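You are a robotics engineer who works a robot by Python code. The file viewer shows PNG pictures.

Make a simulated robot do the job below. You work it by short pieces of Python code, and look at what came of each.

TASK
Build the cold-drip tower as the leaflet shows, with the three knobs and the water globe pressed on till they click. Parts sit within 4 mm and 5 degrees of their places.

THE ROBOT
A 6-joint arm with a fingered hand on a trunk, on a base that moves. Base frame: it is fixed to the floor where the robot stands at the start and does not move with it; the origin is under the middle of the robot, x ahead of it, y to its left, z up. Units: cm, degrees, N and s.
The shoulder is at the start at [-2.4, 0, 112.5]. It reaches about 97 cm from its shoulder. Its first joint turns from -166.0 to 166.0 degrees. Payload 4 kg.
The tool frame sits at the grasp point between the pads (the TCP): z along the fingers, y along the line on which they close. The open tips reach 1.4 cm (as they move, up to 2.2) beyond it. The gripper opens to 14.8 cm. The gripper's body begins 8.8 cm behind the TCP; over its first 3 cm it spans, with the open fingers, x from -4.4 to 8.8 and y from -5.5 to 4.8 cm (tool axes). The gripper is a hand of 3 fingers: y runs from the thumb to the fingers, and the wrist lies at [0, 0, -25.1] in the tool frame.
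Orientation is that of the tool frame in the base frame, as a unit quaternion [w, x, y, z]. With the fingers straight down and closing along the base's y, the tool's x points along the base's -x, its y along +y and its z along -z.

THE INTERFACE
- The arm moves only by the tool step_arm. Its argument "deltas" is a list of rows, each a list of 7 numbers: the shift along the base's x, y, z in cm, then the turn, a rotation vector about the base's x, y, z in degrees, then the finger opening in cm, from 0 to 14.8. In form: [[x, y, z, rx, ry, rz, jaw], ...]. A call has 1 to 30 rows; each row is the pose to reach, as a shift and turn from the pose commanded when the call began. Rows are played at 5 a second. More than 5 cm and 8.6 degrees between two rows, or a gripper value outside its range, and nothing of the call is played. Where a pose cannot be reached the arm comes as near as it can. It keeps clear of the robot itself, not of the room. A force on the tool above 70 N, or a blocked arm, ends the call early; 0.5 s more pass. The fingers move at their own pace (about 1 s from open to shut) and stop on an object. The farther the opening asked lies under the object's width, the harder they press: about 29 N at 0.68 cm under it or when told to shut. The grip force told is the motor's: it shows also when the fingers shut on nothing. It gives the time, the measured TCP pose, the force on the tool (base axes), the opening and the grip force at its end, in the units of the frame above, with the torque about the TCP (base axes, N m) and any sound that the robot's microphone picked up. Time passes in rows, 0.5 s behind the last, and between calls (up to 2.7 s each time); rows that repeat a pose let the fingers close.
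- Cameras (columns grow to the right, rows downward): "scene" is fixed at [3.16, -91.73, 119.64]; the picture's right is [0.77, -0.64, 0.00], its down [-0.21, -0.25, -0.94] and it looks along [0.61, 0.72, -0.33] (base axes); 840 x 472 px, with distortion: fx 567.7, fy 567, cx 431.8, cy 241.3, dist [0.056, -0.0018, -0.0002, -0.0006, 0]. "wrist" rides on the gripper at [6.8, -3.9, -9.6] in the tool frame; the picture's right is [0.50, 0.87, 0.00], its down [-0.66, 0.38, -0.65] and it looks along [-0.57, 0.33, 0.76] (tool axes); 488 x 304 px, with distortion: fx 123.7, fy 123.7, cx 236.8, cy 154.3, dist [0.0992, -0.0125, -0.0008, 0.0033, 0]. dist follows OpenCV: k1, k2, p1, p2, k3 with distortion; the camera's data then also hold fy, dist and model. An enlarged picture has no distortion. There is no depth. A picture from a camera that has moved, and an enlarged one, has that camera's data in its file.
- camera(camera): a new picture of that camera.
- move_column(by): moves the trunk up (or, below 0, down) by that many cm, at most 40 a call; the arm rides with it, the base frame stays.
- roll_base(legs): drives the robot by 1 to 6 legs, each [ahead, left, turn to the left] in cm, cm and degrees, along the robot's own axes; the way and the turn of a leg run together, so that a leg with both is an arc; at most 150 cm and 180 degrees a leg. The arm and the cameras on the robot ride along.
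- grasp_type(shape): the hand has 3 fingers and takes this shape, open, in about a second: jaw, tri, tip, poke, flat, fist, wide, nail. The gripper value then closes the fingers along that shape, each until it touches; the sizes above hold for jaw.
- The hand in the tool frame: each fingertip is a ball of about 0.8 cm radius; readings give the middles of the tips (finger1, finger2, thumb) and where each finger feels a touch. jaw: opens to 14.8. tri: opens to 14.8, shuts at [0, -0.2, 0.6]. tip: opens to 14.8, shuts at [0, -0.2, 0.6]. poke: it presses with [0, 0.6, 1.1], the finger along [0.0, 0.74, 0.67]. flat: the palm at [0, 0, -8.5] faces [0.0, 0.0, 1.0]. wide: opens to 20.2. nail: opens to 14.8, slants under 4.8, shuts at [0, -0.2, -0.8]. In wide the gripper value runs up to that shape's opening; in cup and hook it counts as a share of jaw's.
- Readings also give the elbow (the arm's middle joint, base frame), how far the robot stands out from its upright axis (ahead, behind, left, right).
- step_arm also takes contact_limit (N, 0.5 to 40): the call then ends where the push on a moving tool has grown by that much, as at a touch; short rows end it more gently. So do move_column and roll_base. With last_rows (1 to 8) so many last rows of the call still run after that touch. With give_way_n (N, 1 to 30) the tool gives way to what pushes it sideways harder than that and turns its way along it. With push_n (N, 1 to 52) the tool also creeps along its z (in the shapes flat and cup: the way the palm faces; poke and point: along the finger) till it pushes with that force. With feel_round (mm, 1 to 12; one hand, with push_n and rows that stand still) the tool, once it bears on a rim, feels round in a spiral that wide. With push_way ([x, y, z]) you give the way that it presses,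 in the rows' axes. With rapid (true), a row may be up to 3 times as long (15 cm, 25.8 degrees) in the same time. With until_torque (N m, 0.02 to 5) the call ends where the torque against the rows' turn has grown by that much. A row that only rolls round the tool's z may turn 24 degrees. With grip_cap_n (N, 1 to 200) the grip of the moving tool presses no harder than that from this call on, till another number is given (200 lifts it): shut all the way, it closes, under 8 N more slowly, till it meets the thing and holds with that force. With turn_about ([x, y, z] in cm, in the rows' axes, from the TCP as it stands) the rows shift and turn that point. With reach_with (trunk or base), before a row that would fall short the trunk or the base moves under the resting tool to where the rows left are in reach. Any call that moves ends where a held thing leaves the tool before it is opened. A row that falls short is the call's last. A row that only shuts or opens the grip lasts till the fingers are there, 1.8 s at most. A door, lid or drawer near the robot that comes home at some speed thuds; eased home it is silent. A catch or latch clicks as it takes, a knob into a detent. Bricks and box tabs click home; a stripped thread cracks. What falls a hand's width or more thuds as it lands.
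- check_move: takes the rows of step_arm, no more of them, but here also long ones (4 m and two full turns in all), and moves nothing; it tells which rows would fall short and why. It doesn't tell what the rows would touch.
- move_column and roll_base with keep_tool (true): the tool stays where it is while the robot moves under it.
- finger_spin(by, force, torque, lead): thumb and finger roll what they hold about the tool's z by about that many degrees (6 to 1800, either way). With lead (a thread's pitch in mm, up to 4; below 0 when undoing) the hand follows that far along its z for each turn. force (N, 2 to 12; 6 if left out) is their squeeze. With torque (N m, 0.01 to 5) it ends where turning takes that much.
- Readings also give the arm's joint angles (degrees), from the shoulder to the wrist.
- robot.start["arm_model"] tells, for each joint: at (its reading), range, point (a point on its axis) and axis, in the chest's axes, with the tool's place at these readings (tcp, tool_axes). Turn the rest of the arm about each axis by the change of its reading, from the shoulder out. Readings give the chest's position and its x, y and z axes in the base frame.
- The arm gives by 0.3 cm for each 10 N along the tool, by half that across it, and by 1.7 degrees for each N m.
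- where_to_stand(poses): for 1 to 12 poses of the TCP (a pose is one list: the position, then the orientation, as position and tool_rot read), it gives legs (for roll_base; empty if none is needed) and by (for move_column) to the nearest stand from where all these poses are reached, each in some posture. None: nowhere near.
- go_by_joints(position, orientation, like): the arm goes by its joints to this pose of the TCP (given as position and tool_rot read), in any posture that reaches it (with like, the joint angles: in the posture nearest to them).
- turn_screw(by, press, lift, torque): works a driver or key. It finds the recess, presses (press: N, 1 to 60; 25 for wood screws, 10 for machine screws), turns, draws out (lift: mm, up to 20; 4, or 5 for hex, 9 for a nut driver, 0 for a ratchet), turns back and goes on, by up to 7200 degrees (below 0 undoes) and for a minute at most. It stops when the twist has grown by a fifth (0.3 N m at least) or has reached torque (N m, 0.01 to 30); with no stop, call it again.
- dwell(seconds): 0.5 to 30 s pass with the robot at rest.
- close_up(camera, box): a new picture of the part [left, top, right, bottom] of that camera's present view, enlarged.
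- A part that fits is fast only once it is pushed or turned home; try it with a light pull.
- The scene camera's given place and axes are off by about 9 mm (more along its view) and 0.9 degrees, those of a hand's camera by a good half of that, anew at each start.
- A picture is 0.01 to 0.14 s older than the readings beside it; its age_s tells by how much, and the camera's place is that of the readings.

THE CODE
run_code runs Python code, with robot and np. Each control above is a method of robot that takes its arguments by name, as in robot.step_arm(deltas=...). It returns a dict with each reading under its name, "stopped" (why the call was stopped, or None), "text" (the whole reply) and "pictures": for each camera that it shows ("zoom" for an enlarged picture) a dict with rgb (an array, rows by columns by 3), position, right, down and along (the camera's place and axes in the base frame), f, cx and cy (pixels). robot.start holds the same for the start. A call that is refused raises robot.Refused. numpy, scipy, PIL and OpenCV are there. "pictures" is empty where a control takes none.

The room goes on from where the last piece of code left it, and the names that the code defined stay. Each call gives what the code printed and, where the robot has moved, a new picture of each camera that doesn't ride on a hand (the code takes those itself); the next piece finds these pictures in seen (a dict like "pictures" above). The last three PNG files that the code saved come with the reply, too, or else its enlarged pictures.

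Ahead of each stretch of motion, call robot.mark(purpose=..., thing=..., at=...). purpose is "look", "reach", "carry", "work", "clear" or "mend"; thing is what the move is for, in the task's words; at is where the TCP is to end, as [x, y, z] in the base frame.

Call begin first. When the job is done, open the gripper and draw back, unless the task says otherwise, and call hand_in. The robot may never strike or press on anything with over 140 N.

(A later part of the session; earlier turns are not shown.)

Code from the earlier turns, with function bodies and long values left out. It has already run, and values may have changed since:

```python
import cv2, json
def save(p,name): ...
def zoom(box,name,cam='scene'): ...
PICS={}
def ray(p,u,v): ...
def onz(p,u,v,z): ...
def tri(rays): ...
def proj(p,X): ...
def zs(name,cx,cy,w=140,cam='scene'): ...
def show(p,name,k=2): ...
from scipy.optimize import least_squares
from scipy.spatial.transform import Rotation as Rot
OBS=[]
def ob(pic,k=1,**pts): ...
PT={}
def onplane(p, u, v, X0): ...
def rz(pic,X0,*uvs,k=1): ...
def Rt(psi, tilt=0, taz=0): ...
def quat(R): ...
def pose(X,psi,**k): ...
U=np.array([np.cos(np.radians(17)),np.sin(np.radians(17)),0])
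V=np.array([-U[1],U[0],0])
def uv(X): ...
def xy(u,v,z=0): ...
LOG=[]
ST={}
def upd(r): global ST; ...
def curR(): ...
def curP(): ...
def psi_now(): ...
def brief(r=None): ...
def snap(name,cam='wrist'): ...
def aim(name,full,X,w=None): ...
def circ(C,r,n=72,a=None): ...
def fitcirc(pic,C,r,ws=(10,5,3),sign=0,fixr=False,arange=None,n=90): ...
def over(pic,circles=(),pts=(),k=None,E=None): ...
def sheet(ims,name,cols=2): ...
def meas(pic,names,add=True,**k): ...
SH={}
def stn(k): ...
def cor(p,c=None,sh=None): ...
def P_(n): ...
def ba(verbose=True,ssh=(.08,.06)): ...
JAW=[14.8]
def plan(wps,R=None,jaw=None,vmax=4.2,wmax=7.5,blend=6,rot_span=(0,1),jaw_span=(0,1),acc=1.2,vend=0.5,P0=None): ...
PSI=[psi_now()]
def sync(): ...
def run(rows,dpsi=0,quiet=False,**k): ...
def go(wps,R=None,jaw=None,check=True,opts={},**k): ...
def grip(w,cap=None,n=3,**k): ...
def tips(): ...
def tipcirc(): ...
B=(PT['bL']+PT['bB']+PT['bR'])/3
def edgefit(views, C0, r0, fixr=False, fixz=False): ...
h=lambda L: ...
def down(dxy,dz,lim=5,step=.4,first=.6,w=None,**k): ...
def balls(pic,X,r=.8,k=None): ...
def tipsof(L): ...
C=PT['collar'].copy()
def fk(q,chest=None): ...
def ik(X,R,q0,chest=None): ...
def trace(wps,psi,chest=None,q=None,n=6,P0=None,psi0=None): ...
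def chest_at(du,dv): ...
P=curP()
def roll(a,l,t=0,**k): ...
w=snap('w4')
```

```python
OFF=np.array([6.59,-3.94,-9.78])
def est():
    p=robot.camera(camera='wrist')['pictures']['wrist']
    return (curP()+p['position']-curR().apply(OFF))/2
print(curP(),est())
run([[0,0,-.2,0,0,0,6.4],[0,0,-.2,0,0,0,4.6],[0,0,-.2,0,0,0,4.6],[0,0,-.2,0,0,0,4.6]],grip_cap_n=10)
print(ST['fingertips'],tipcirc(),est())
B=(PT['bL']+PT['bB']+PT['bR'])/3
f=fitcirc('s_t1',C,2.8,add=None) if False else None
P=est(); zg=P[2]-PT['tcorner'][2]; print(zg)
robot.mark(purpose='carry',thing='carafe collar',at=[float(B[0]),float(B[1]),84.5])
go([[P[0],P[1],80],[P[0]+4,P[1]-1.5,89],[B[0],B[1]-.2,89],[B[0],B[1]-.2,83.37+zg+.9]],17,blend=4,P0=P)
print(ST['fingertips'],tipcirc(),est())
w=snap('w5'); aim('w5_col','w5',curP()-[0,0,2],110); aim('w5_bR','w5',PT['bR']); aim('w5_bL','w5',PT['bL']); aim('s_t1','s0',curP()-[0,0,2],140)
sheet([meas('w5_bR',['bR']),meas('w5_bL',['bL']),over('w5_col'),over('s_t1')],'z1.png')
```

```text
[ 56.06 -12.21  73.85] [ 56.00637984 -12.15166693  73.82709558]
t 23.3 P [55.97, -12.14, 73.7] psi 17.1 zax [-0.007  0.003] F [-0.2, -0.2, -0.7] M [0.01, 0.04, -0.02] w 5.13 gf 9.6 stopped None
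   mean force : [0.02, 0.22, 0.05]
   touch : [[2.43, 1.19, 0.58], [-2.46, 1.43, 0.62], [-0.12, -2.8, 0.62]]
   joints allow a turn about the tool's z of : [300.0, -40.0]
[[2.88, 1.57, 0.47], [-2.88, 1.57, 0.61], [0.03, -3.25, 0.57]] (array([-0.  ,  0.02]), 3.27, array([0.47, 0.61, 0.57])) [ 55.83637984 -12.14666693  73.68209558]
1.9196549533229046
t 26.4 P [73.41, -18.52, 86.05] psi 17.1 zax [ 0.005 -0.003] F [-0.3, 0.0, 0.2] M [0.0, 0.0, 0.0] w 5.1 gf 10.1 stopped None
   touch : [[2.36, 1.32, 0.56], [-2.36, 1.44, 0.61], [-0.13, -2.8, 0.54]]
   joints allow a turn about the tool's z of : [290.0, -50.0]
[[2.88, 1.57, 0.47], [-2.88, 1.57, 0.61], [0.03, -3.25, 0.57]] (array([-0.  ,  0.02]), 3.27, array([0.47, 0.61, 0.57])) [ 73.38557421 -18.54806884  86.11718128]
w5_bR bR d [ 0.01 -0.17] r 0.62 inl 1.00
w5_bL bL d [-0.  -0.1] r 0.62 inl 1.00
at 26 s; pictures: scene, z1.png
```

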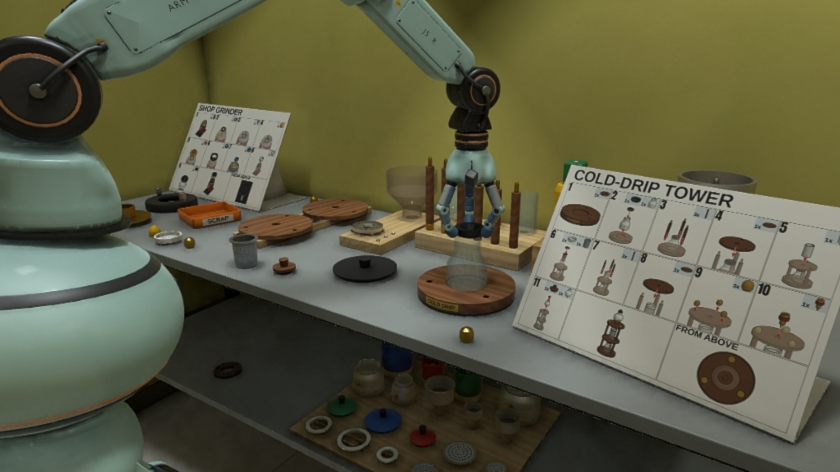

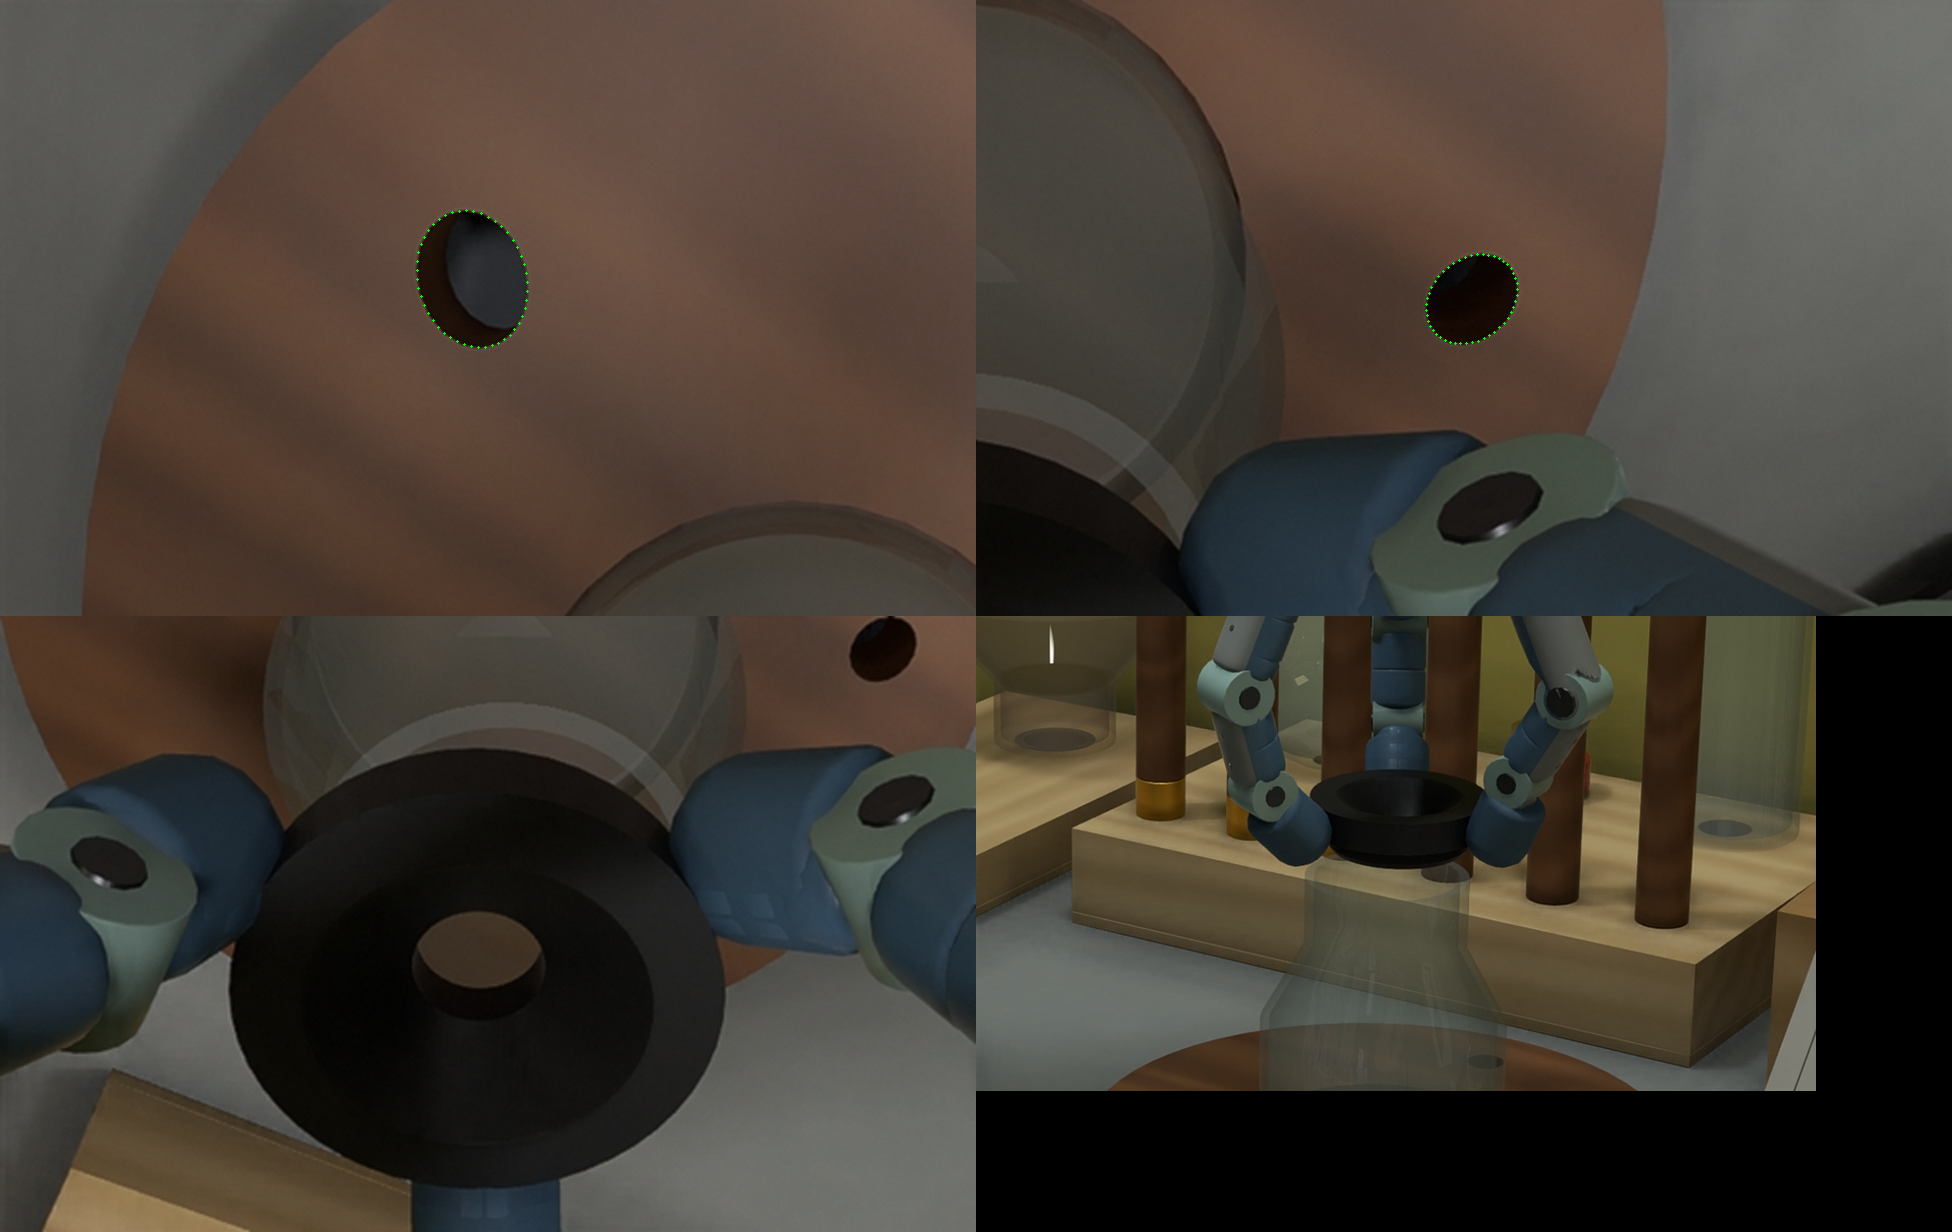

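```python
def fix(s,ssh=(.08,.06)):
    oo=[o for o in OBS if stn(o[0])==s]
    def res(x):
        r=[(proj(cor(PICS[o[0]],sh=x),PT[o[1]])[0]-o[2:4])/.7 for o in oo]
        return np.concatenate(r+[x/([ssh[0]]*3+[ssh[1]]*3)])
    so=least_squares(res,np.zeros(6),loss='soft_l1'); SH[s]=so.x; print(s,'shift',so.x.round(2),'res',np.abs(so.fun[:-6]).max().round(1))
def both(wp,sp,C0,r,wk={},sk={},fixr=False):
    f=fitcirc(wp,C0,r,**wk); g=fitcirc(sp,C0,r,**sk)
    C,rr,e=edgefit([(wp,f['E']),(sp,g['E'])],C0,r,fixr=fixr); print('  fit',C,rr,e,'inl %.2f %.2f'%(f['inl'],g['inl']),f['C'][:2].round(2),g['C'][:2].round(2)); return C,rr
fix('w5'); P=est()
Cc,rc=both('w5_col','s_t1',P-[0,0,.15],2.8,dict(ws=(12,5,2)),dict(ws=(5,3,2),arange=(-30,130),fixr=True))
Cr,rr=both('w5_col','s_t1',np.array([B[0],B[1],83.37]),2.57,dict(ws=(7,4,2),sign=-1,arange=(185,265),fixr=True),dict(ws=(4,2),sign=-1,arange=(130,320),fixr=True),fixr=True)
print(P,B,Cr-Cc)
sheet([over('w5_col',[(Cc,rc),(Cr,rr)]),over('s_t1',[(Cc,rc),(Cr,rr)])],'z1.png')
```

```text
w5 shift [ 0.    0.15 -0.1   0.01 -0.    0.  ] res 0.3
  fit [ 73.53 -18.41  85.89] 2.802 0.21 inl 0.88 0.99 [ 73.49 -18.45] [ 73.36 -18.58]
  fit [ 73.211 -18.272  83.417] 2.57 0.2 inl 1.00 0.28 [ 73.22 -18.26] [ 73.3  -18.18]
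[ 73.38557421 -18.54806884  86.11718128] [ 73.25571297 -18.22102174  74.47615155] [-0.319  0.138 -2.473]
at 26 s; pictures: z1.png
```

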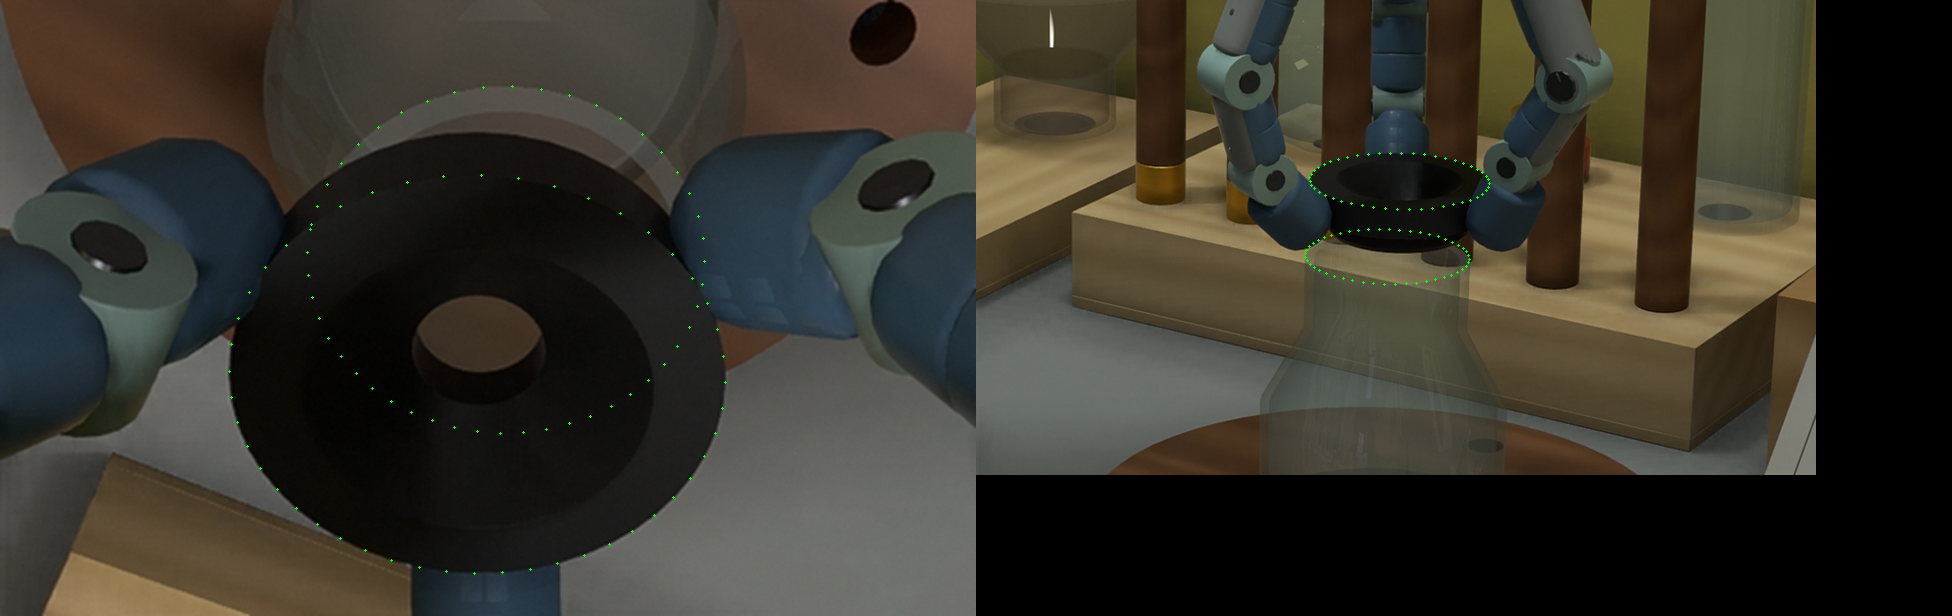

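```python
z0=est()[2]
down([-.32,.14],1.9,lim=4,first=.4,step=.3)
print('sank',z0-est()[2])
aim('s_t1','s0',curP()-[0,0,2],140); save(PICS['s_t1'],'z2.png')
```

```text
t 28.1 P [73.19, -18.13, 84.34] psi 17.1 zax [ 0.005 -0.003] F [0.1, -0.8, 2.0] M [-0.02, 0.02, 0.0] w 5.1 gf 10.0 stopped None
   touch : [[2.37, 1.24, 0.47], [-2.4, 1.47, 0.49], [-0.08, -2.82, 0.68]]
   joints allow a turn about the tool's z of : [290.0, -50.0]
sank 1.75
at 28 s; pictures: scene, z2.png
```

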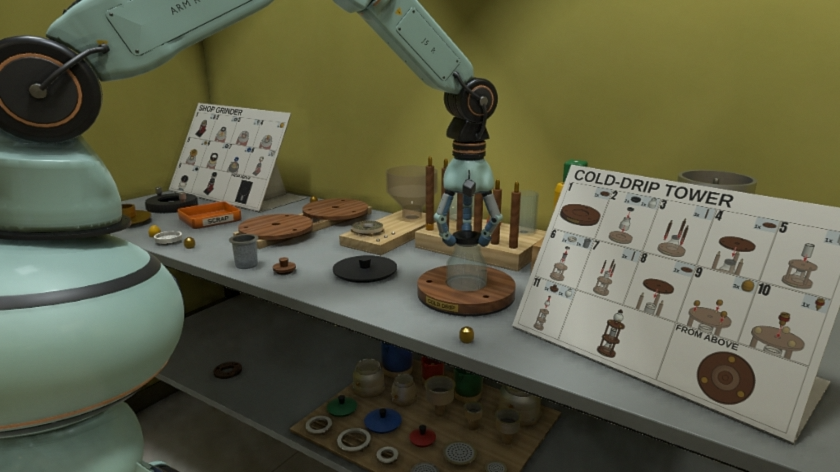

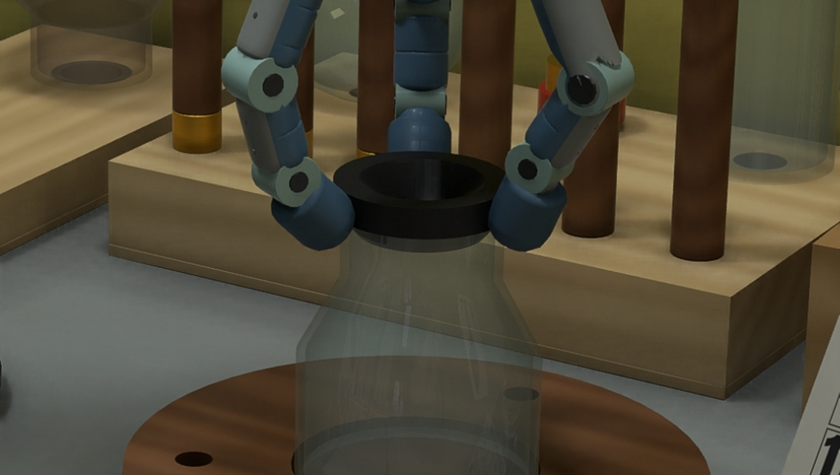

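```python
ba(['bB','bL','bR','S2','S3','S2t','S3t','L1','L2','tcorner','p1','rackTL'])
sc=P_('s0'); zt=PT['tcorner'][2]
a=onz(sc,513,326,zt+.5); b=onz(sc,793,441,zt+.5); e=(b-a)/np.linalg.norm(b-a)
o,d=ray(sc,569,165); X=o+d*((a-o)@e)/(d@e); print('leaflet',a.round(1),b.round(1),'top left',X.round(1),uv(X))
print('yellow top',[ (uv(X),np.round(e,1)) for X,e in [tri([ray(sc,565,184),ray(P_('w3'),185/3,832/3)])]])
print('yellow in block',[ (uv(X),np.round(e,1)) for X,e in [tri([ray(P_('w1'),100/3,222/3),ray(P_('w4'),60/2,497/2)])]])
print('red bar',[ (uv(X),np.round(e,1)) for X,e in [tri([ray(P_('w1'),152/3,365/3),ray(P_('w4'),98/2,568/2)])]])
for u_ in (88,92,96,100): o,d=ray(sc,576,162); print('green top if u',u_,uv(o+d*(u_-o@U)/(d@U)))
zr=PT['rackTL'][2]
for n,q in dict(L1=(148,203),L2=(239,222),L3=(333,241),S1=(435,264),S2=(540,286),S3=(650,310),cyl=(713,218),globe=(326,149),valve=(532,184)).items():
    X=onz(P_('s_postbot'),*q,zr); print(n,X.round(2),uv(X))
print('S1',onz(P_('s_posttop'),445.5,245,PT['S2'][2]).round(2),'L3',onz(P_('s_posttop'),342,150.5,PT['L1'][2]).round(2))
```

```text
L1 [86.14  8.36 91.2 ] [0.11 0.1  0.26]
L2 [87.37  4.25 91.2 ] [0.1  0.1  0.26]
S2 [91.18 -8.5  88.2 ] [0.1  0.1  0.26]
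S2t [91.23 -8.46 90.49] [0.1  0.1  0.26]
S3 [ 92.49 -12.8   88.18] [0.1  0.1  0.26]
S3t [ 92.51 -12.79  90.51] [0.1  0.1  0.26]
bB [ 80.15 -16.13  74.46] [0.09 0.09 0.26]
bL [ 67.99 -13.31  74.47] [0.08 0.08 0.26]
bR [ 71.62 -25.25  74.47] [0.08 0.09 0.26]
p1 [60.73 38.29 74.73] [0.14 0.14 0.27]
rackTL [82.23  9.16 75.72] [0.11 0.11 0.27]
tcorner [20.02 90.47 71.74] [0.24 0.26 0.27]
CAL [-0.28  0.39  0.27 -0.57 -0.03 -0.24] [ 0.36  0.14 -0.12  0.12 -0.36  0.53] [0.21 0.25 0.24 0.05 0.11 0.05 0.08 0.18 0.21 0.08 0.08 0.09]
rms 0.38 [('w2_carafe', 'carafe', array([-0.9,  2.7]))]
{'w0': [0.01, -0.13, 0.0, 0.03, -0.02, 0.02], 'w1': [-0.04, -0.03, 0.03, -0.0, -0.01, -0.03], 'w2': [-0.05, -0.0, -0.04, -0.07, 0.04, 0.07], 'w3': [0.07, -0.02, 0.09, 0.03, -0.01, -0.06], 'w5': [-0.0, 0.09, -0.06, 0.01, 0.0, 0.0], 'w4': [0.0, -0.02, -0.0, -0.0, 0.0, -0.0]}
hole circle 7.180
leaflet [ 70.2 -33.3  72.2] [ 74.9 -74.8  72.2] top left [ 84.2 -31.7  98.3] [ 71.3 -55.   98.3]
yellow top [(array([ 85.8, -49.4,  91.2]), array([0., 0.]))]
yellow in block [(array([ 85.5, -48.9,  79.1]), array([0.1, 0.1]))]
red bar [(array([ 93.9, -45.6,  82.6]), array([0.1, 0.1]))]
green top if u 88 [ 88.  -50.5  95.4]
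green top if u 92 [ 92.  -49.2  94.6]
green top if u 96 [ 96.  -47.8  93.7]
green top if u 100 [100.  -46.5  92.9]
L1 [86.1   8.36 75.72] [ 84.8 -17.2  75.7]
L2 [87.38  4.27 75.72] [ 84.8 -21.5  75.7]
L3 [88.7   0.23 75.72] [ 84.9 -25.7  75.7]
S1 [89.9  -4.21 75.72] [ 84.7 -30.3  75.7]
S2 [91.22 -8.48 75.72] [ 84.8 -34.8  75.7]
S3 [ 92.48 -12.86  75.72] [ 84.7 -39.3  75.7]
cyl [102.27  -7.28  75.72] [ 95.7 -36.9  75.7]
globe [96.49  9.13 75.72] [ 94.9 -19.5  75.7]
valve [99.82  0.31 75.72] [ 95.5 -28.9  75.7]
S1 [89.98 -4.13 88.2 ] L3 [88.63  0.14 91.2 ]
at 28 s; pictures: none, as the robot has not moved
```

```python
for n,q in dict(S1=(445.5,245),L3=(342,150.5)).items(): PT[n]=onz(P_('s_posttop'),*q,PT['S2' if n=='S1' else 'L1'][2])
P=est()
robot.mark(purpose='clear',thing='carafe collar',at=[float(P[0]),float(P[1]),96])
grip(7.2,n=2,quiet=True)
go([[P[0],P[1],96.5]],17,4.4,jaw_span=(.35,1),P0=P)
C=PT['S3'].copy()
robot.mark(purpose='reach',thing='short post',at=[float(C[0]),float(C[1]),87.3])
roll(20,-3)
go([[C[0],C[1],93.2]],17,4.4,P0=est())
print(ST['joint angles'],est())
w=snap('w6'); show(w,'z1.png',2)
aim('w6_post','w6',C,100); aim('w6_bB','w6',PT['bB']); aim('w6_S2','w6',PT['S2']); aim('s_t1','s0',C+[0,0,3],190); aim('s_t2','s0',B+[0,0,6],160)
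sheet([over('w6_post',[(C,.97)],[PT['S3t']]),over('w6_S2',[(PT['S2'],.97)]),over('s_t1'),over('s_t2')],'z2.png')
```

```text
t 31.5 P [73.2, -18.27, 96.47] psi 17.0 zax [-0.003  0.004] F [-0.8, -0.8, 0.2] M [0.01, -0.05, -0.02] w 4.35 gf 0.0 stopped None
   joints allow a turn about the tool's z of : [290.0, -50.0]
t 33.4 P [93.3, -15.32, 96.35] psi 17.0 zax [-0.003  0.004] F [0.0, 0.8, -0.1] M [-0.01, 0.01, -0.04] w 4.35 gf 0.0 stopped None
   stand [ 33.6 -12.1] 17.0
t 34.6 P [92.57, -12.79, 93.15] psi 17.0 zax [-0.003  0.004] F [0.3, 0.4, 0.4] M [-0.01, 0.01, -0.02] w 4.35 gf 0.1 stopped None
   joints allow a turn about the tool's z of : [290.0, -50.0]
[27.6, 39.5, 0.0, 80.4, 4.6, 53.6, -120.1] [ 92.51640296 -12.74384234  93.13885835]
at 35 s; pictures: scene, z1.png, z2.png
```

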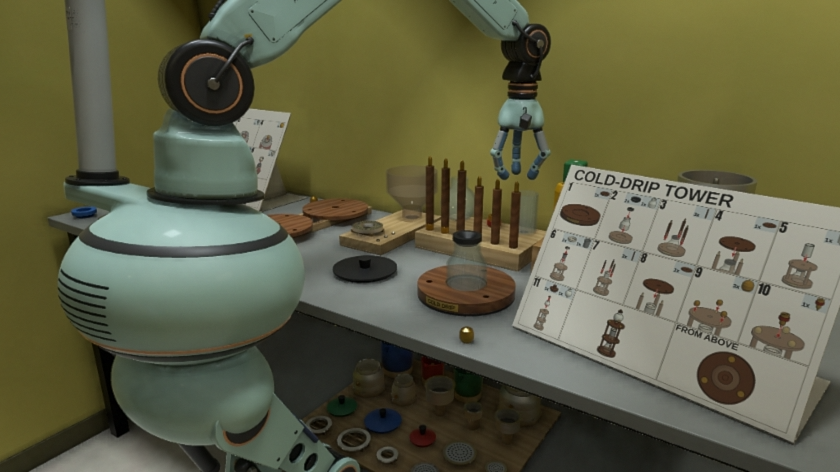

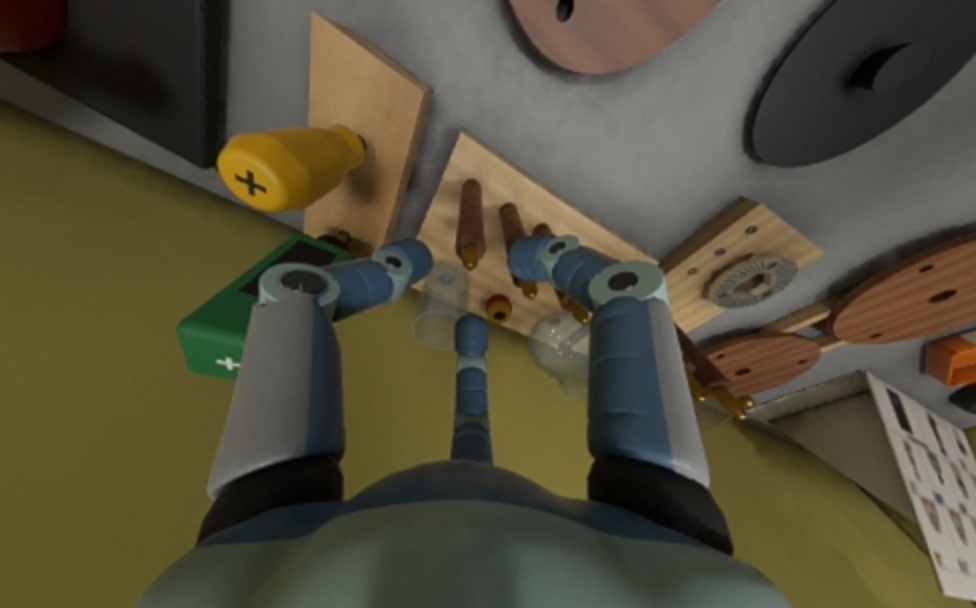

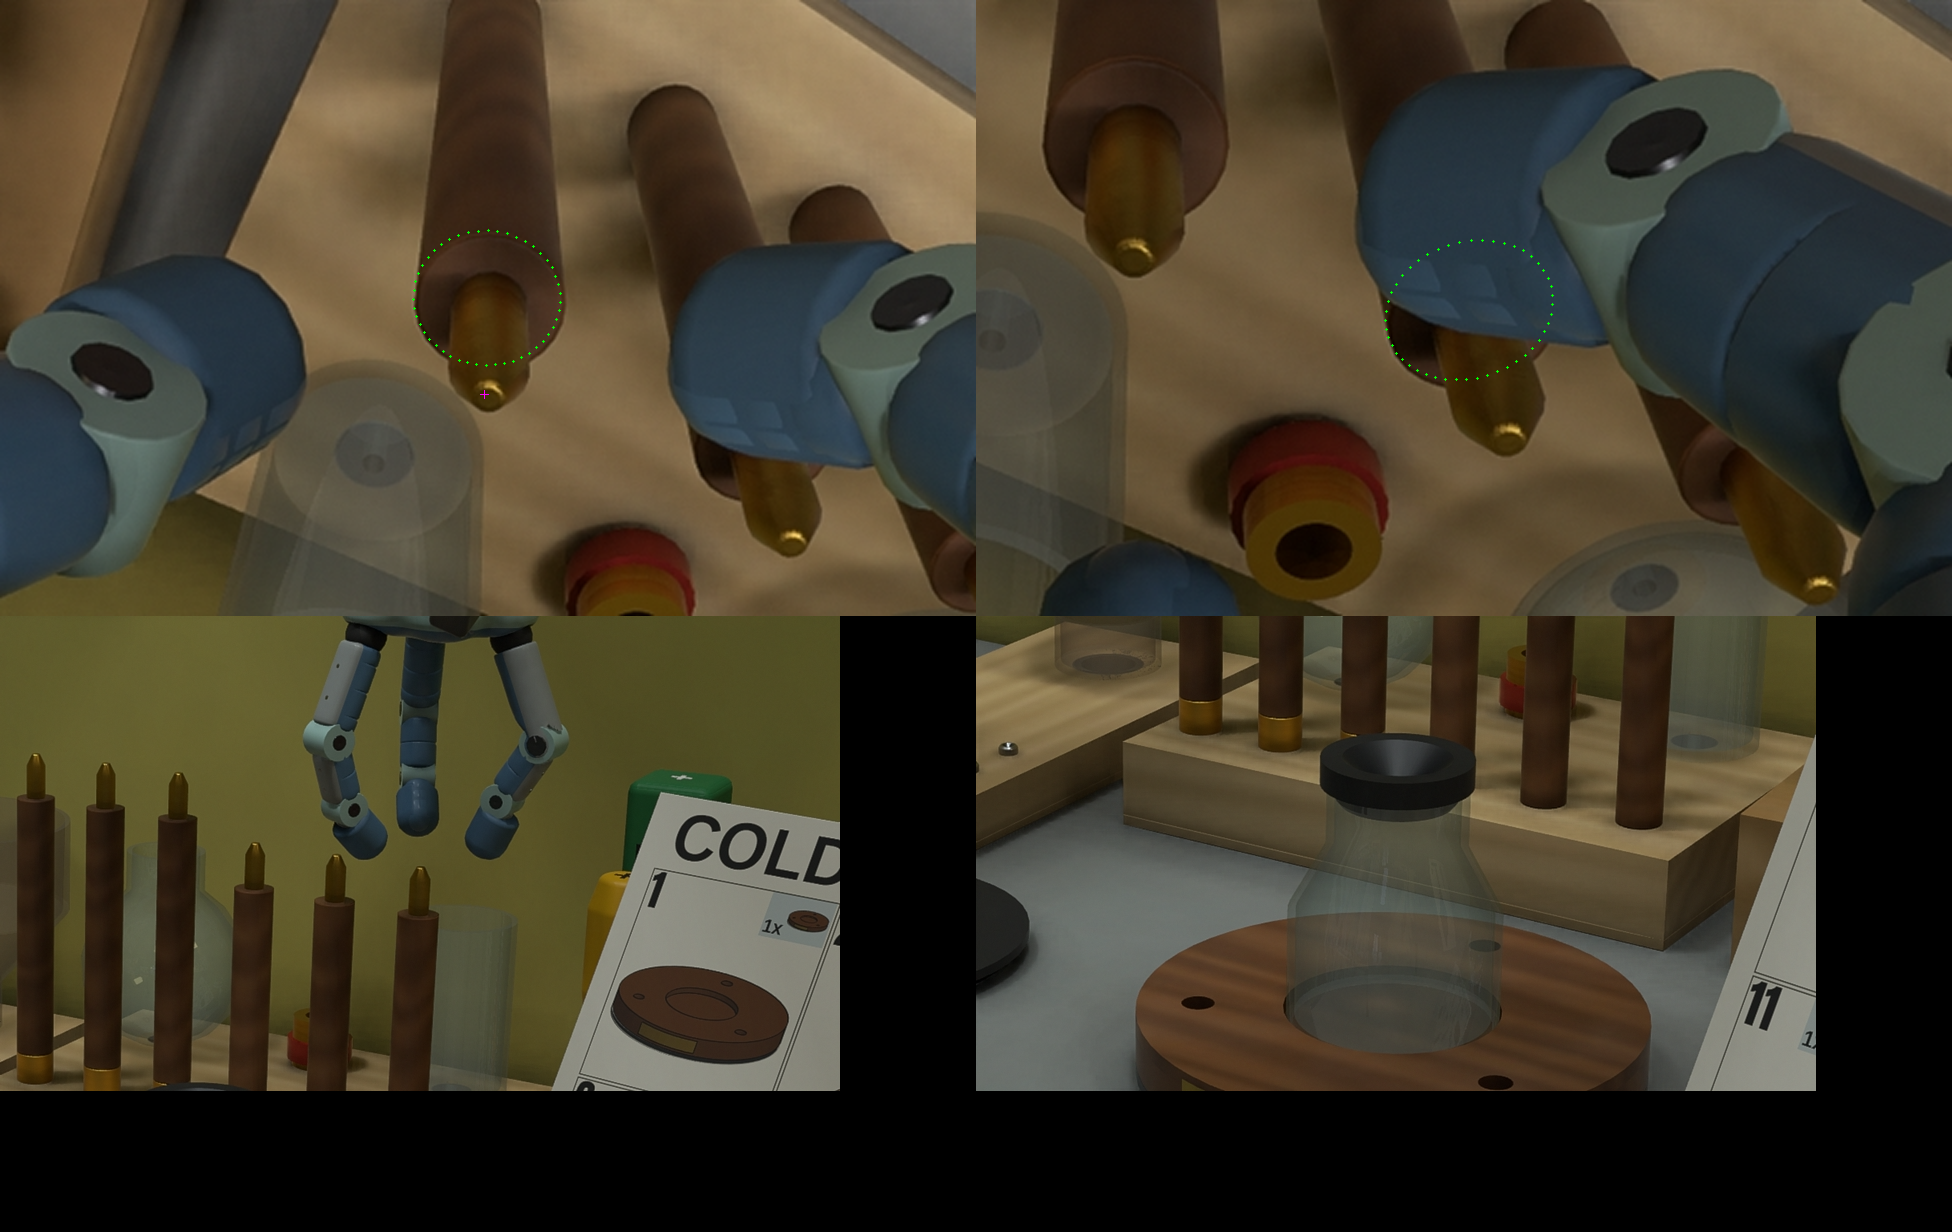

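```python
aim('w6_cyl','w6',[102.27,-7.28,81]); aim('w6_valve','w6',[99.82,.31,78]); aim('w6_globe','w6',[96.5,9.1,81]); aim('w6_p1','w6',PT['p1'],100); aim('w6_p2','w6',PT['p2'])
def camR(p): return np.array([p['right'],p['down'],p['along']]).T
def LR(L): w,x,y,z=L['tool_rot']; return Rot.from_quat([x,y,z,w])
pairs=[('w0',0),('w1',1),('w2',2),('w3',5)]
Ms=[LR(LOG[i]).as_matrix().T@camR(PICS[k]) for k,i in pairs]
MC=Rot.from_matrix(Ms).mean()
for k in ['w0','w1','w2','w3','w4','w5','w6']:
    Rr=Rot.from_matrix(camR(PICS[k]))*MC.inv(); m=Rr.as_matrix(); print(k,m[:2,2].round(4),np.degrees(np.arctan2(-m[0,1],m[1,1])).round(2))
for L in LOG: print(L['t'],LR(L).as_matrix()[:2,2].round(3),fk(L['joint angles'],(np.array(L['chest position']),np.array(L['chest axes']).T))[1][:2,2].round(3),(fk(L['joint angles'],(np.array(L['chest position']),np.array(L['chest axes']).T))[0]-L['position']).round(2))
sheet([over('w6_cyl'),over('w6_valve'),over('w6_globe'),meas('w6_p1',['p1','p1c'],ws=(6,3,2)),meas('w6_p2',['p2','p2a','p2b','p2c'],ws=(5,3,2)),meas('w6_bB',['bB'])],'z1.png')
```

```text
w0 [-0.0004 -0.001 ] -0.03
w1 [-0.0035 -0.001 ] 16.96
w2 [-0.0003  0.0002] 16.85
w3 [-0.0017 -0.0012] 16.96
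w4 [-0.0009 -0.0021] 16.99
w5 [ 0.0036 -0.0041] 16.95
w6 [-0.002   0.0034] 16.93
0.0 [-0.002  0.   ] [ 0. -0.] [ 0.07 -0.09  0.13]
1.9 [-0.004 -0.003] [-0.004 -0.   ] [-0.07  0.03  0.04]
4.4 [0. 0.] [-0.001 -0.   ] [-0.13  0.02  0.07]
6.2 [0. 0.] [-0.    -0.001] [-0.19  0.03  0.03]
7.6 [0. 0.] [-0.001 -0.   ] [-0.21  0.03 -0.01]
11.5 [0. 0.] [ 0. -0.] [0.05 0.1  0.02]
13.4 [0.002 0.   ] [-0.  0.] [-0.11  0.1   0.02]
14.8 [0. 0.] [-0.  0.] [-0.19  0.14  0.05]
16.1 [0.002 0.   ] [ 0.001 -0.   ] [-0.1   0.09  0.07]
17.8 [ 0.002 -0.002] [ 0.003 -0.001] [ 0.05  0.02 -0.02]
19.9 [ 0.002 -0.002] [ 0.001 -0.003] [0.08 0.03 0.01]
21.8 [-0.007  0.003] [-0.005  0.003] [ 0.09 -0.   -0.03]
23.3 [-0.007  0.003] [-0.007  0.003] [ 0.01  0.02 -0.12]
26.4 [ 0.005 -0.003] [ 0.004 -0.002] [ 0.07  0.09 -0.01]
28.1 [ 0.005 -0.003] [ 0.003 -0.002] [-0.09 -0.12 -0.06]
29.4 [ 0.005 -0.003] [ 0.004 -0.003] [0.01 0.05 0.02]
31.5 [-0.003  0.004] [-0.001  0.003] [-0.07  0.06 -0.18]
33.4 [-0.003  0.004] [-0.001  0.004] [-0.09  0.12 -0.07]
34.6 [-0.003  0.004] [-0.002  0.004] [-0.07  0.15 -0.16]
w6_p1 p1 d [-0.19  0.32] r 1.07 inl 1.00
w6_p1 p1c d [-0.18  0.27] r 0.54 inl 1.00
w6_p2 p2 d [-0.07  0.35] r 1.06 inl 1.00
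w6_p2 p2a d [-0.11  0.36] r 0.54 inl 1.00
w6_p2 p2b d [ 0.14 -0.77] r 0.59 inl 0.33
w6_p2 p2c d [-0.08  0.28] r 0.54 inl 1.00
w6_bB bB d [-0.08  0.04] r 0.62 inl 0.74
at 35 s; pictures: z1.png
```

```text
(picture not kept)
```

```python
ob('w6_post',2,S3t=(488,395),S2t=(792,543),S3=(489.5,303))
fix('w6')
CMD={'R':Rt(17)}
_plan=plan
def plan(wps,R=None,jaw=None,**k):
    global curR
    keep=curR; curR=lambda:CMD['R']
    m=CMD['R'].as_matrix(); pc=np.degrees(np.arctan2(-m[0,1],m[1,1])); PSI[0]+=(pc-PSI[0]+180)%360-180
    try: return _plan(wps,R,jaw,**k)
    finally: curR=keep
def run(rows,dpsi=0,quiet=False,**k):
    assert len(rows)<=30,len(rows)
    r=upd(robot.step_arm(deltas=rows,**k)); JAW[0]=rows[-1][6] if not r['stopped'] else JAW[0]; PSI[0]+=dpsi; sync()
    if r['stopped'] and np.abs(rows[-1][3:6]).max()>1: CMD['R']=curR()
    else: CMD['R']=Rot.from_rotvec(np.radians(rows[-1][3:6]))*CMD['R']
    if not quiet: brief(r)
    return r
def roll(a,l,t=0,**k):
    r=upd(robot.roll_base(legs=[[float(a),float(l),float(t)]],**k)); PSI[0]+=t; sync(); CMD['R']=curR(); brief(r); x,y,hd=r['robot x, y, heading']; print('   stand',uv([x,y,0])[:2],hd); return r
_brief=brief
def brief(r=None):
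    r=dict(r or ST); r.pop("joints allow a turn about the tool's z of",None); r={k:v for k,v in r.items() if not k.startswith('stopped in')}; _brief(r)
def est():
    p=robot.camera(camera='wrist')['pictures']['wrist']
    f=fk(ST['joint angles'])[0]+[.04,-.05,.02]
    return (curP()+p['position']-curR().apply(OFF)+f)/3
P=est(); print(P,SH['w6'])
go([[C[0],C[1],87.3]],17,3.4,vmax=2,P0=P)
print(est())
grip(0.8,cap=12)
print(ST['fingertips'],tipcirc(),est())
aim('s_t1','s0',C+[0,0,1],190); w=snap('wt'); aim('wt_post','wt',C-[0,0,3],110)
sheet([over('s_t1',[(C,.97)]),over('wt_post',[(C,.97)])],'z1.png')
```

```text
w6 shift [ 0.04  0.   -0.07 -0.06 -0.03  0.01] res 1.2
[ 92.52460891 -12.72668697  93.09560772] [ 0.04383475  0.00024956 -0.07204971 -0.06084939 -0.02647291  0.00563876]
t 36.4 P [92.57, -12.81, 87.27] psi 17.0 zax [-0.003  0.004] F [0.2, -0.5, -0.5] M [0.01, -0.01, -0.01] w 3.49 gf 0.1 stopped None
[ 92.55232017 -12.82401685  87.3710529 ]
t 37.8 P [92.58, -12.82, 87.28] psi 17.0 zax [-0.003  0.004] F [-0.9, 0.9, 0.0] M [0.0, 0.02, 0.02] w 1.59 gf 12.2 stopped None
   mean force : [0.04, 0.15, 0.19]
   touch : [[0.93, 0.5, 0.6], [-0.94, 0.51, 0.5], [-0.01, -0.88, 0.6]]
[[1.28, 0.79, 0.43], [-1.42, 0.81, 0.42], [-0.05, -1.44, 0.48]] (array([-0.08,  0.09]), 1.53, array([0.43, 0.42, 0.48])) [ 92.55898683 -12.83068352  87.37771957]
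at 38 s; pictures: scene, z1.png
```

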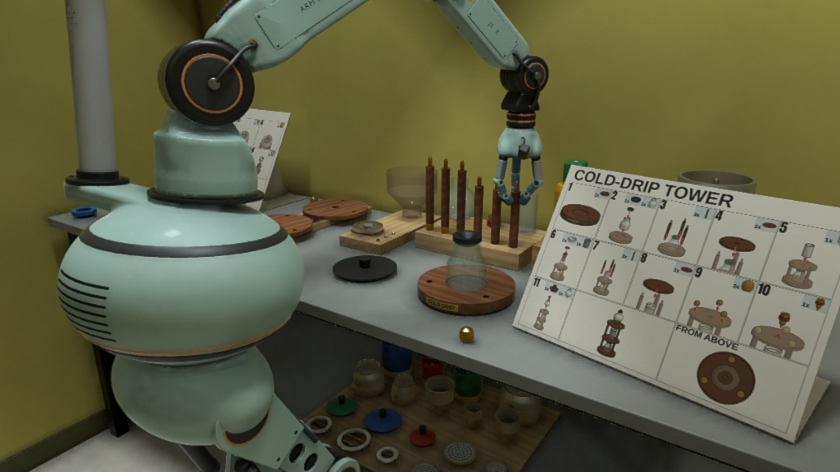

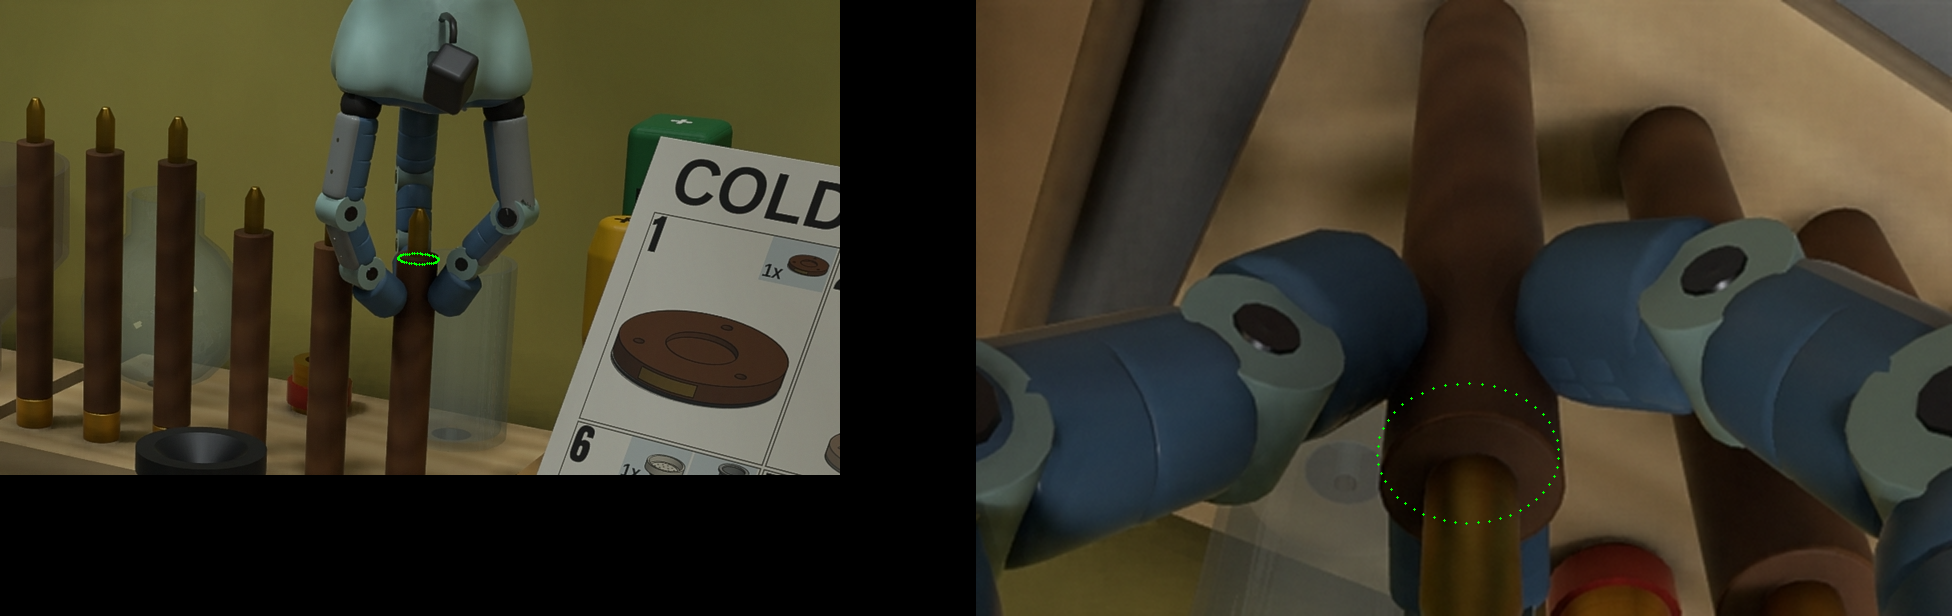

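```python
P=est(); zg=P[2]-PT['rackTL'][2]; H=PT['bB']
robot.mark(purpose='carry',thing='short post',at=[float(H[0]),float(H[1]),float(H[2]+zg)])
go([[P[0],P[1],P[2]+6.5],[H[0]+.1,H[1]+.1,P[2]+6],[H[0]+.1,H[1]+.1,H[2]+zg+3.0]],17,blend=2.5,P0=P,vmax=3,acc=.8)
print(ST['fingertips'],tipcirc(),est())
w=snap('w7'); show(w,'z1.png',2); P=est()
aim('w7_top','w7',P-[0,0,1]); aim('w7_bot','w7',H+[0,0,3]); aim('w7_bR','w7',PT['bR']); aim('w7_bL','w7',PT['bL']); aim('s_t1','s0',H+[0,0,4]); aim('s_t2','s0',P)
sheet([over('w7_top'),meas('w7_bot',['bB'],add=False),over('s_t2'),over('s_t1'),meas('w7_bR',['bR']),meas('w7_bL',['bL'])],'z2.png')
```

```text
t 40.9 P [80.25, -16.08, 89.21] psi 17.0 zax [-0.003  0.004] F [0.3, 1.3, -0.5] M [0.02, -0.01, 0.02] w 1.59 gf 12.0 stopped None
   touch : [[0.84, 0.51, 0.54], [-0.98, 0.49, 0.45], [-0.06, -0.98, 0.59]]
[[1.28, 0.79, 0.43], [-1.42, 0.81, 0.42], [0.04, -1.53, 0.59]] (array([-0.08,  0.02]), 1.56, array([0.43, 0.42, 0.59])) [ 80.18946146 -16.04690549  89.15574971]
w7_bot bB d [-0.15 -0.03] r 0.62 inl 0.68
w7_bR bR none
w7_bL bL d [-0.1  -0.03] r 0.61 inl 0.71
at 41 s; pictures: scene, z1.png, z2.png
```

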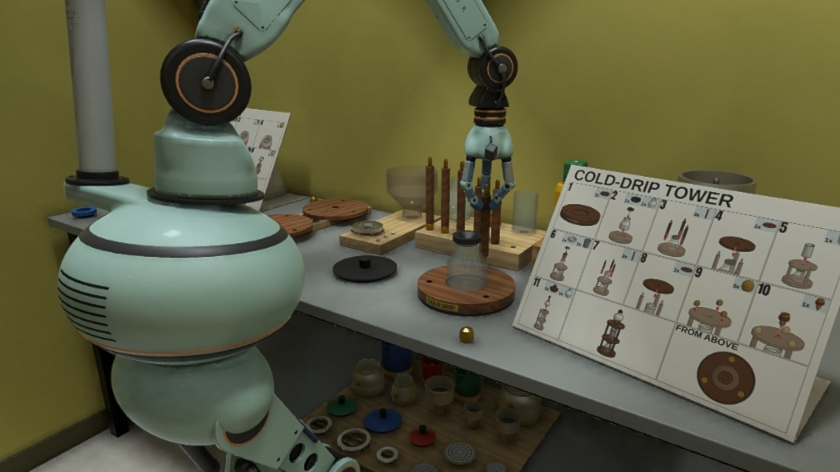

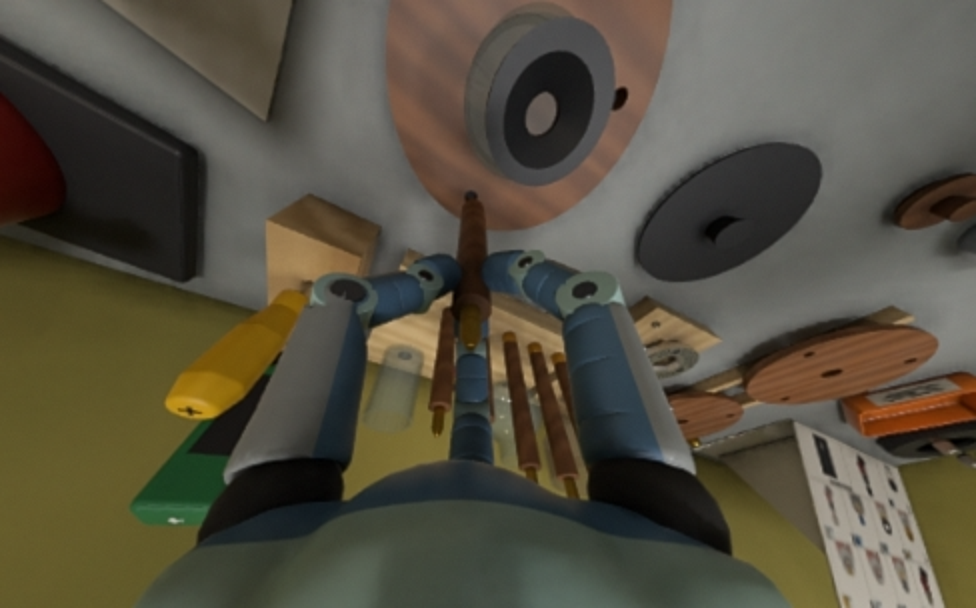

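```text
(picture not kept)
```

```python
def crop(pic,X,half=60,k=6,circles=(),pts=(),gam=.6,hh=None):
    p=P_(pic); u,v=proj(p,X)[0]; hh=hh or half; u0,v0=int(u)-half,int(v)-hh
    M=np.array([[k,0,-u0*k+(k-1)/2],[0,k,-v0*k+(k-1)/2]],float)
    im=cv2.warpAffine(p['rgb'],M,(2*half*k,2*hh*k),flags=cv2.INTER_CUBIC)
    im=(255*np.clip(im/max(np.percentile(im,99.5),1),0,1)**gam).astype(np.uint8)
    T=lambda q:(int(round(q[0]*k+M[0,2])),int(round(q[1]*k+M[1,2])))
    for j,(C,r) in enumerate(circles):
        for q in proj(p,circ(C,r,40)): cv2.circle(im,T(q),1,[(0,255,0),(0,255,255),(255,0,255),(255,255,0)][j%4],-1)
    for X in pts: cv2.drawMarker(im,T(proj(p,X)[0]),(255,0,255),cv2.MARKER_CROSS,11,1)
    CR[pic]=M; return im
CR={}
def uncrop(pic,L,ox=0,oy=0): M=CR[pic]; return (np.array(L,float)-[ox,oy]-M[:,2])/M[0,0]
meas('w7_bot',['bB']); fix('w7')
Fb=np.array([H[0]-.1,H[1]+.1,P[2]-zg])
print(Fb)
sheet([crop('w7_bot',Fb,60,6,[(H,.62),(Fb,.97)]),crop('s_t1',H+[0,0,2],60,6,[(H,.62),(Fb,.97)])],'z1.png')
```

```text
w7_bot bB d [-0.15 -0.03] r 0.62 inl 0.68
w7 shift [ 0.12  0.01  0.06  0.   -0.02  0.  ] res 0.5
[ 80.04696374 -16.03474727  77.50056469]
at 41 s; pictures: z1.png
```

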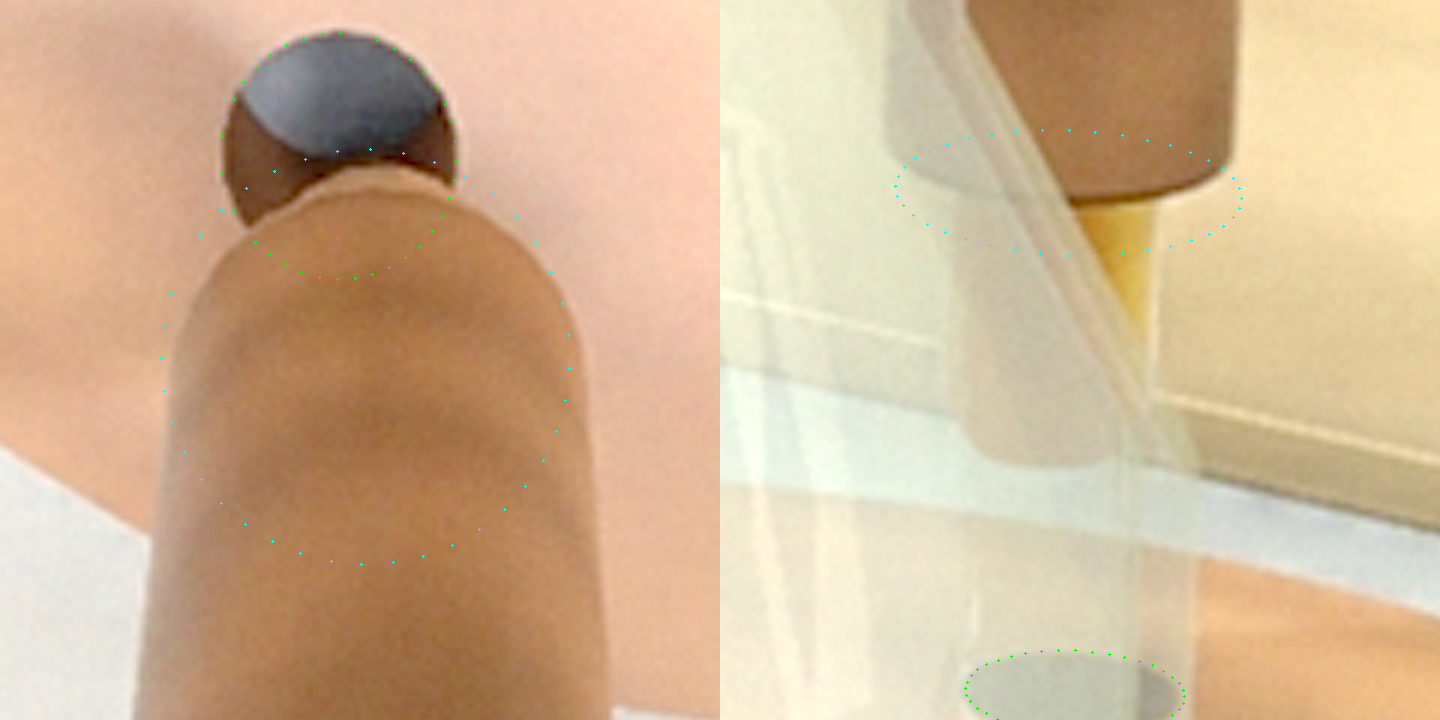

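```python
Ew=uncrop('w7_bot',[(378,190),(300,203),(455,205),(230,247),(525,255),(184,320),(573,325)]); Es=uncrop('s_t1',[(887,145),(1236,148),(1060,203),(950,191),(1170,194)],720)
Cb,rb,e=edgefit([('w7_bot',Ew),('s_t1',Es)],Fb,.98); print(Cb,rb,e)
f=fitcirc('w7_bot',Cb,.98,ws=(3,2),sign=1,arange=(150,305),fixr=True); print(f['C'],f['inl'])
Ct,rt=both('w7_top','s_t2',Cb+[.1,0,12.48],.98,dict(ws=(14,6,3),arange=(100,350)),dict(ws=(4,2),arange=(-40,140),fixr=True))
ax=(Ct-Cb)/np.linalg.norm(Ct-Cb); tip=Cb-1.7*ax; print('len',np.linalg.norm(Ct-Cb),'axis',ax.round(4),'tip',tip,'err',H-tip,'P',P)
sheet([crop('w7_bot',Fb,60,6,[(H,.62),(Cb,rb),(tip+[0,0,.2],.57)]),crop('s_t1',H+[0,0,2],60,6,[(H,.62),(Cb,rb),(tip+[0,0,.2],.57)]),crop('w7_top',Ct,90,4,[(Ct,rt)]),crop('s_t2',Ct,60,6,[(Ct,rt)])],'z1.png')
```

```text
[ 80.087 -15.919  77.76 ] 0.986 0.13
[ 80.06583858 -15.92152875  77.76      ] 0.9
  fit [ 80.204 -15.947  90.262] 0.983 0.5 inl 0.77 0.66 [ 80.22 -15.94] [ 80.24 -15.87]
len 12.50257881398873 axis [ 0.0094 -0.0022  1.    ] tip [ 80.07109128 -15.91519279  76.0600787 ] err [ 0.07587246 -0.21955449 -1.60027955] P [ 80.18946146 -16.04690549  89.15574971]
at 41 s; pictures: z1.png
```

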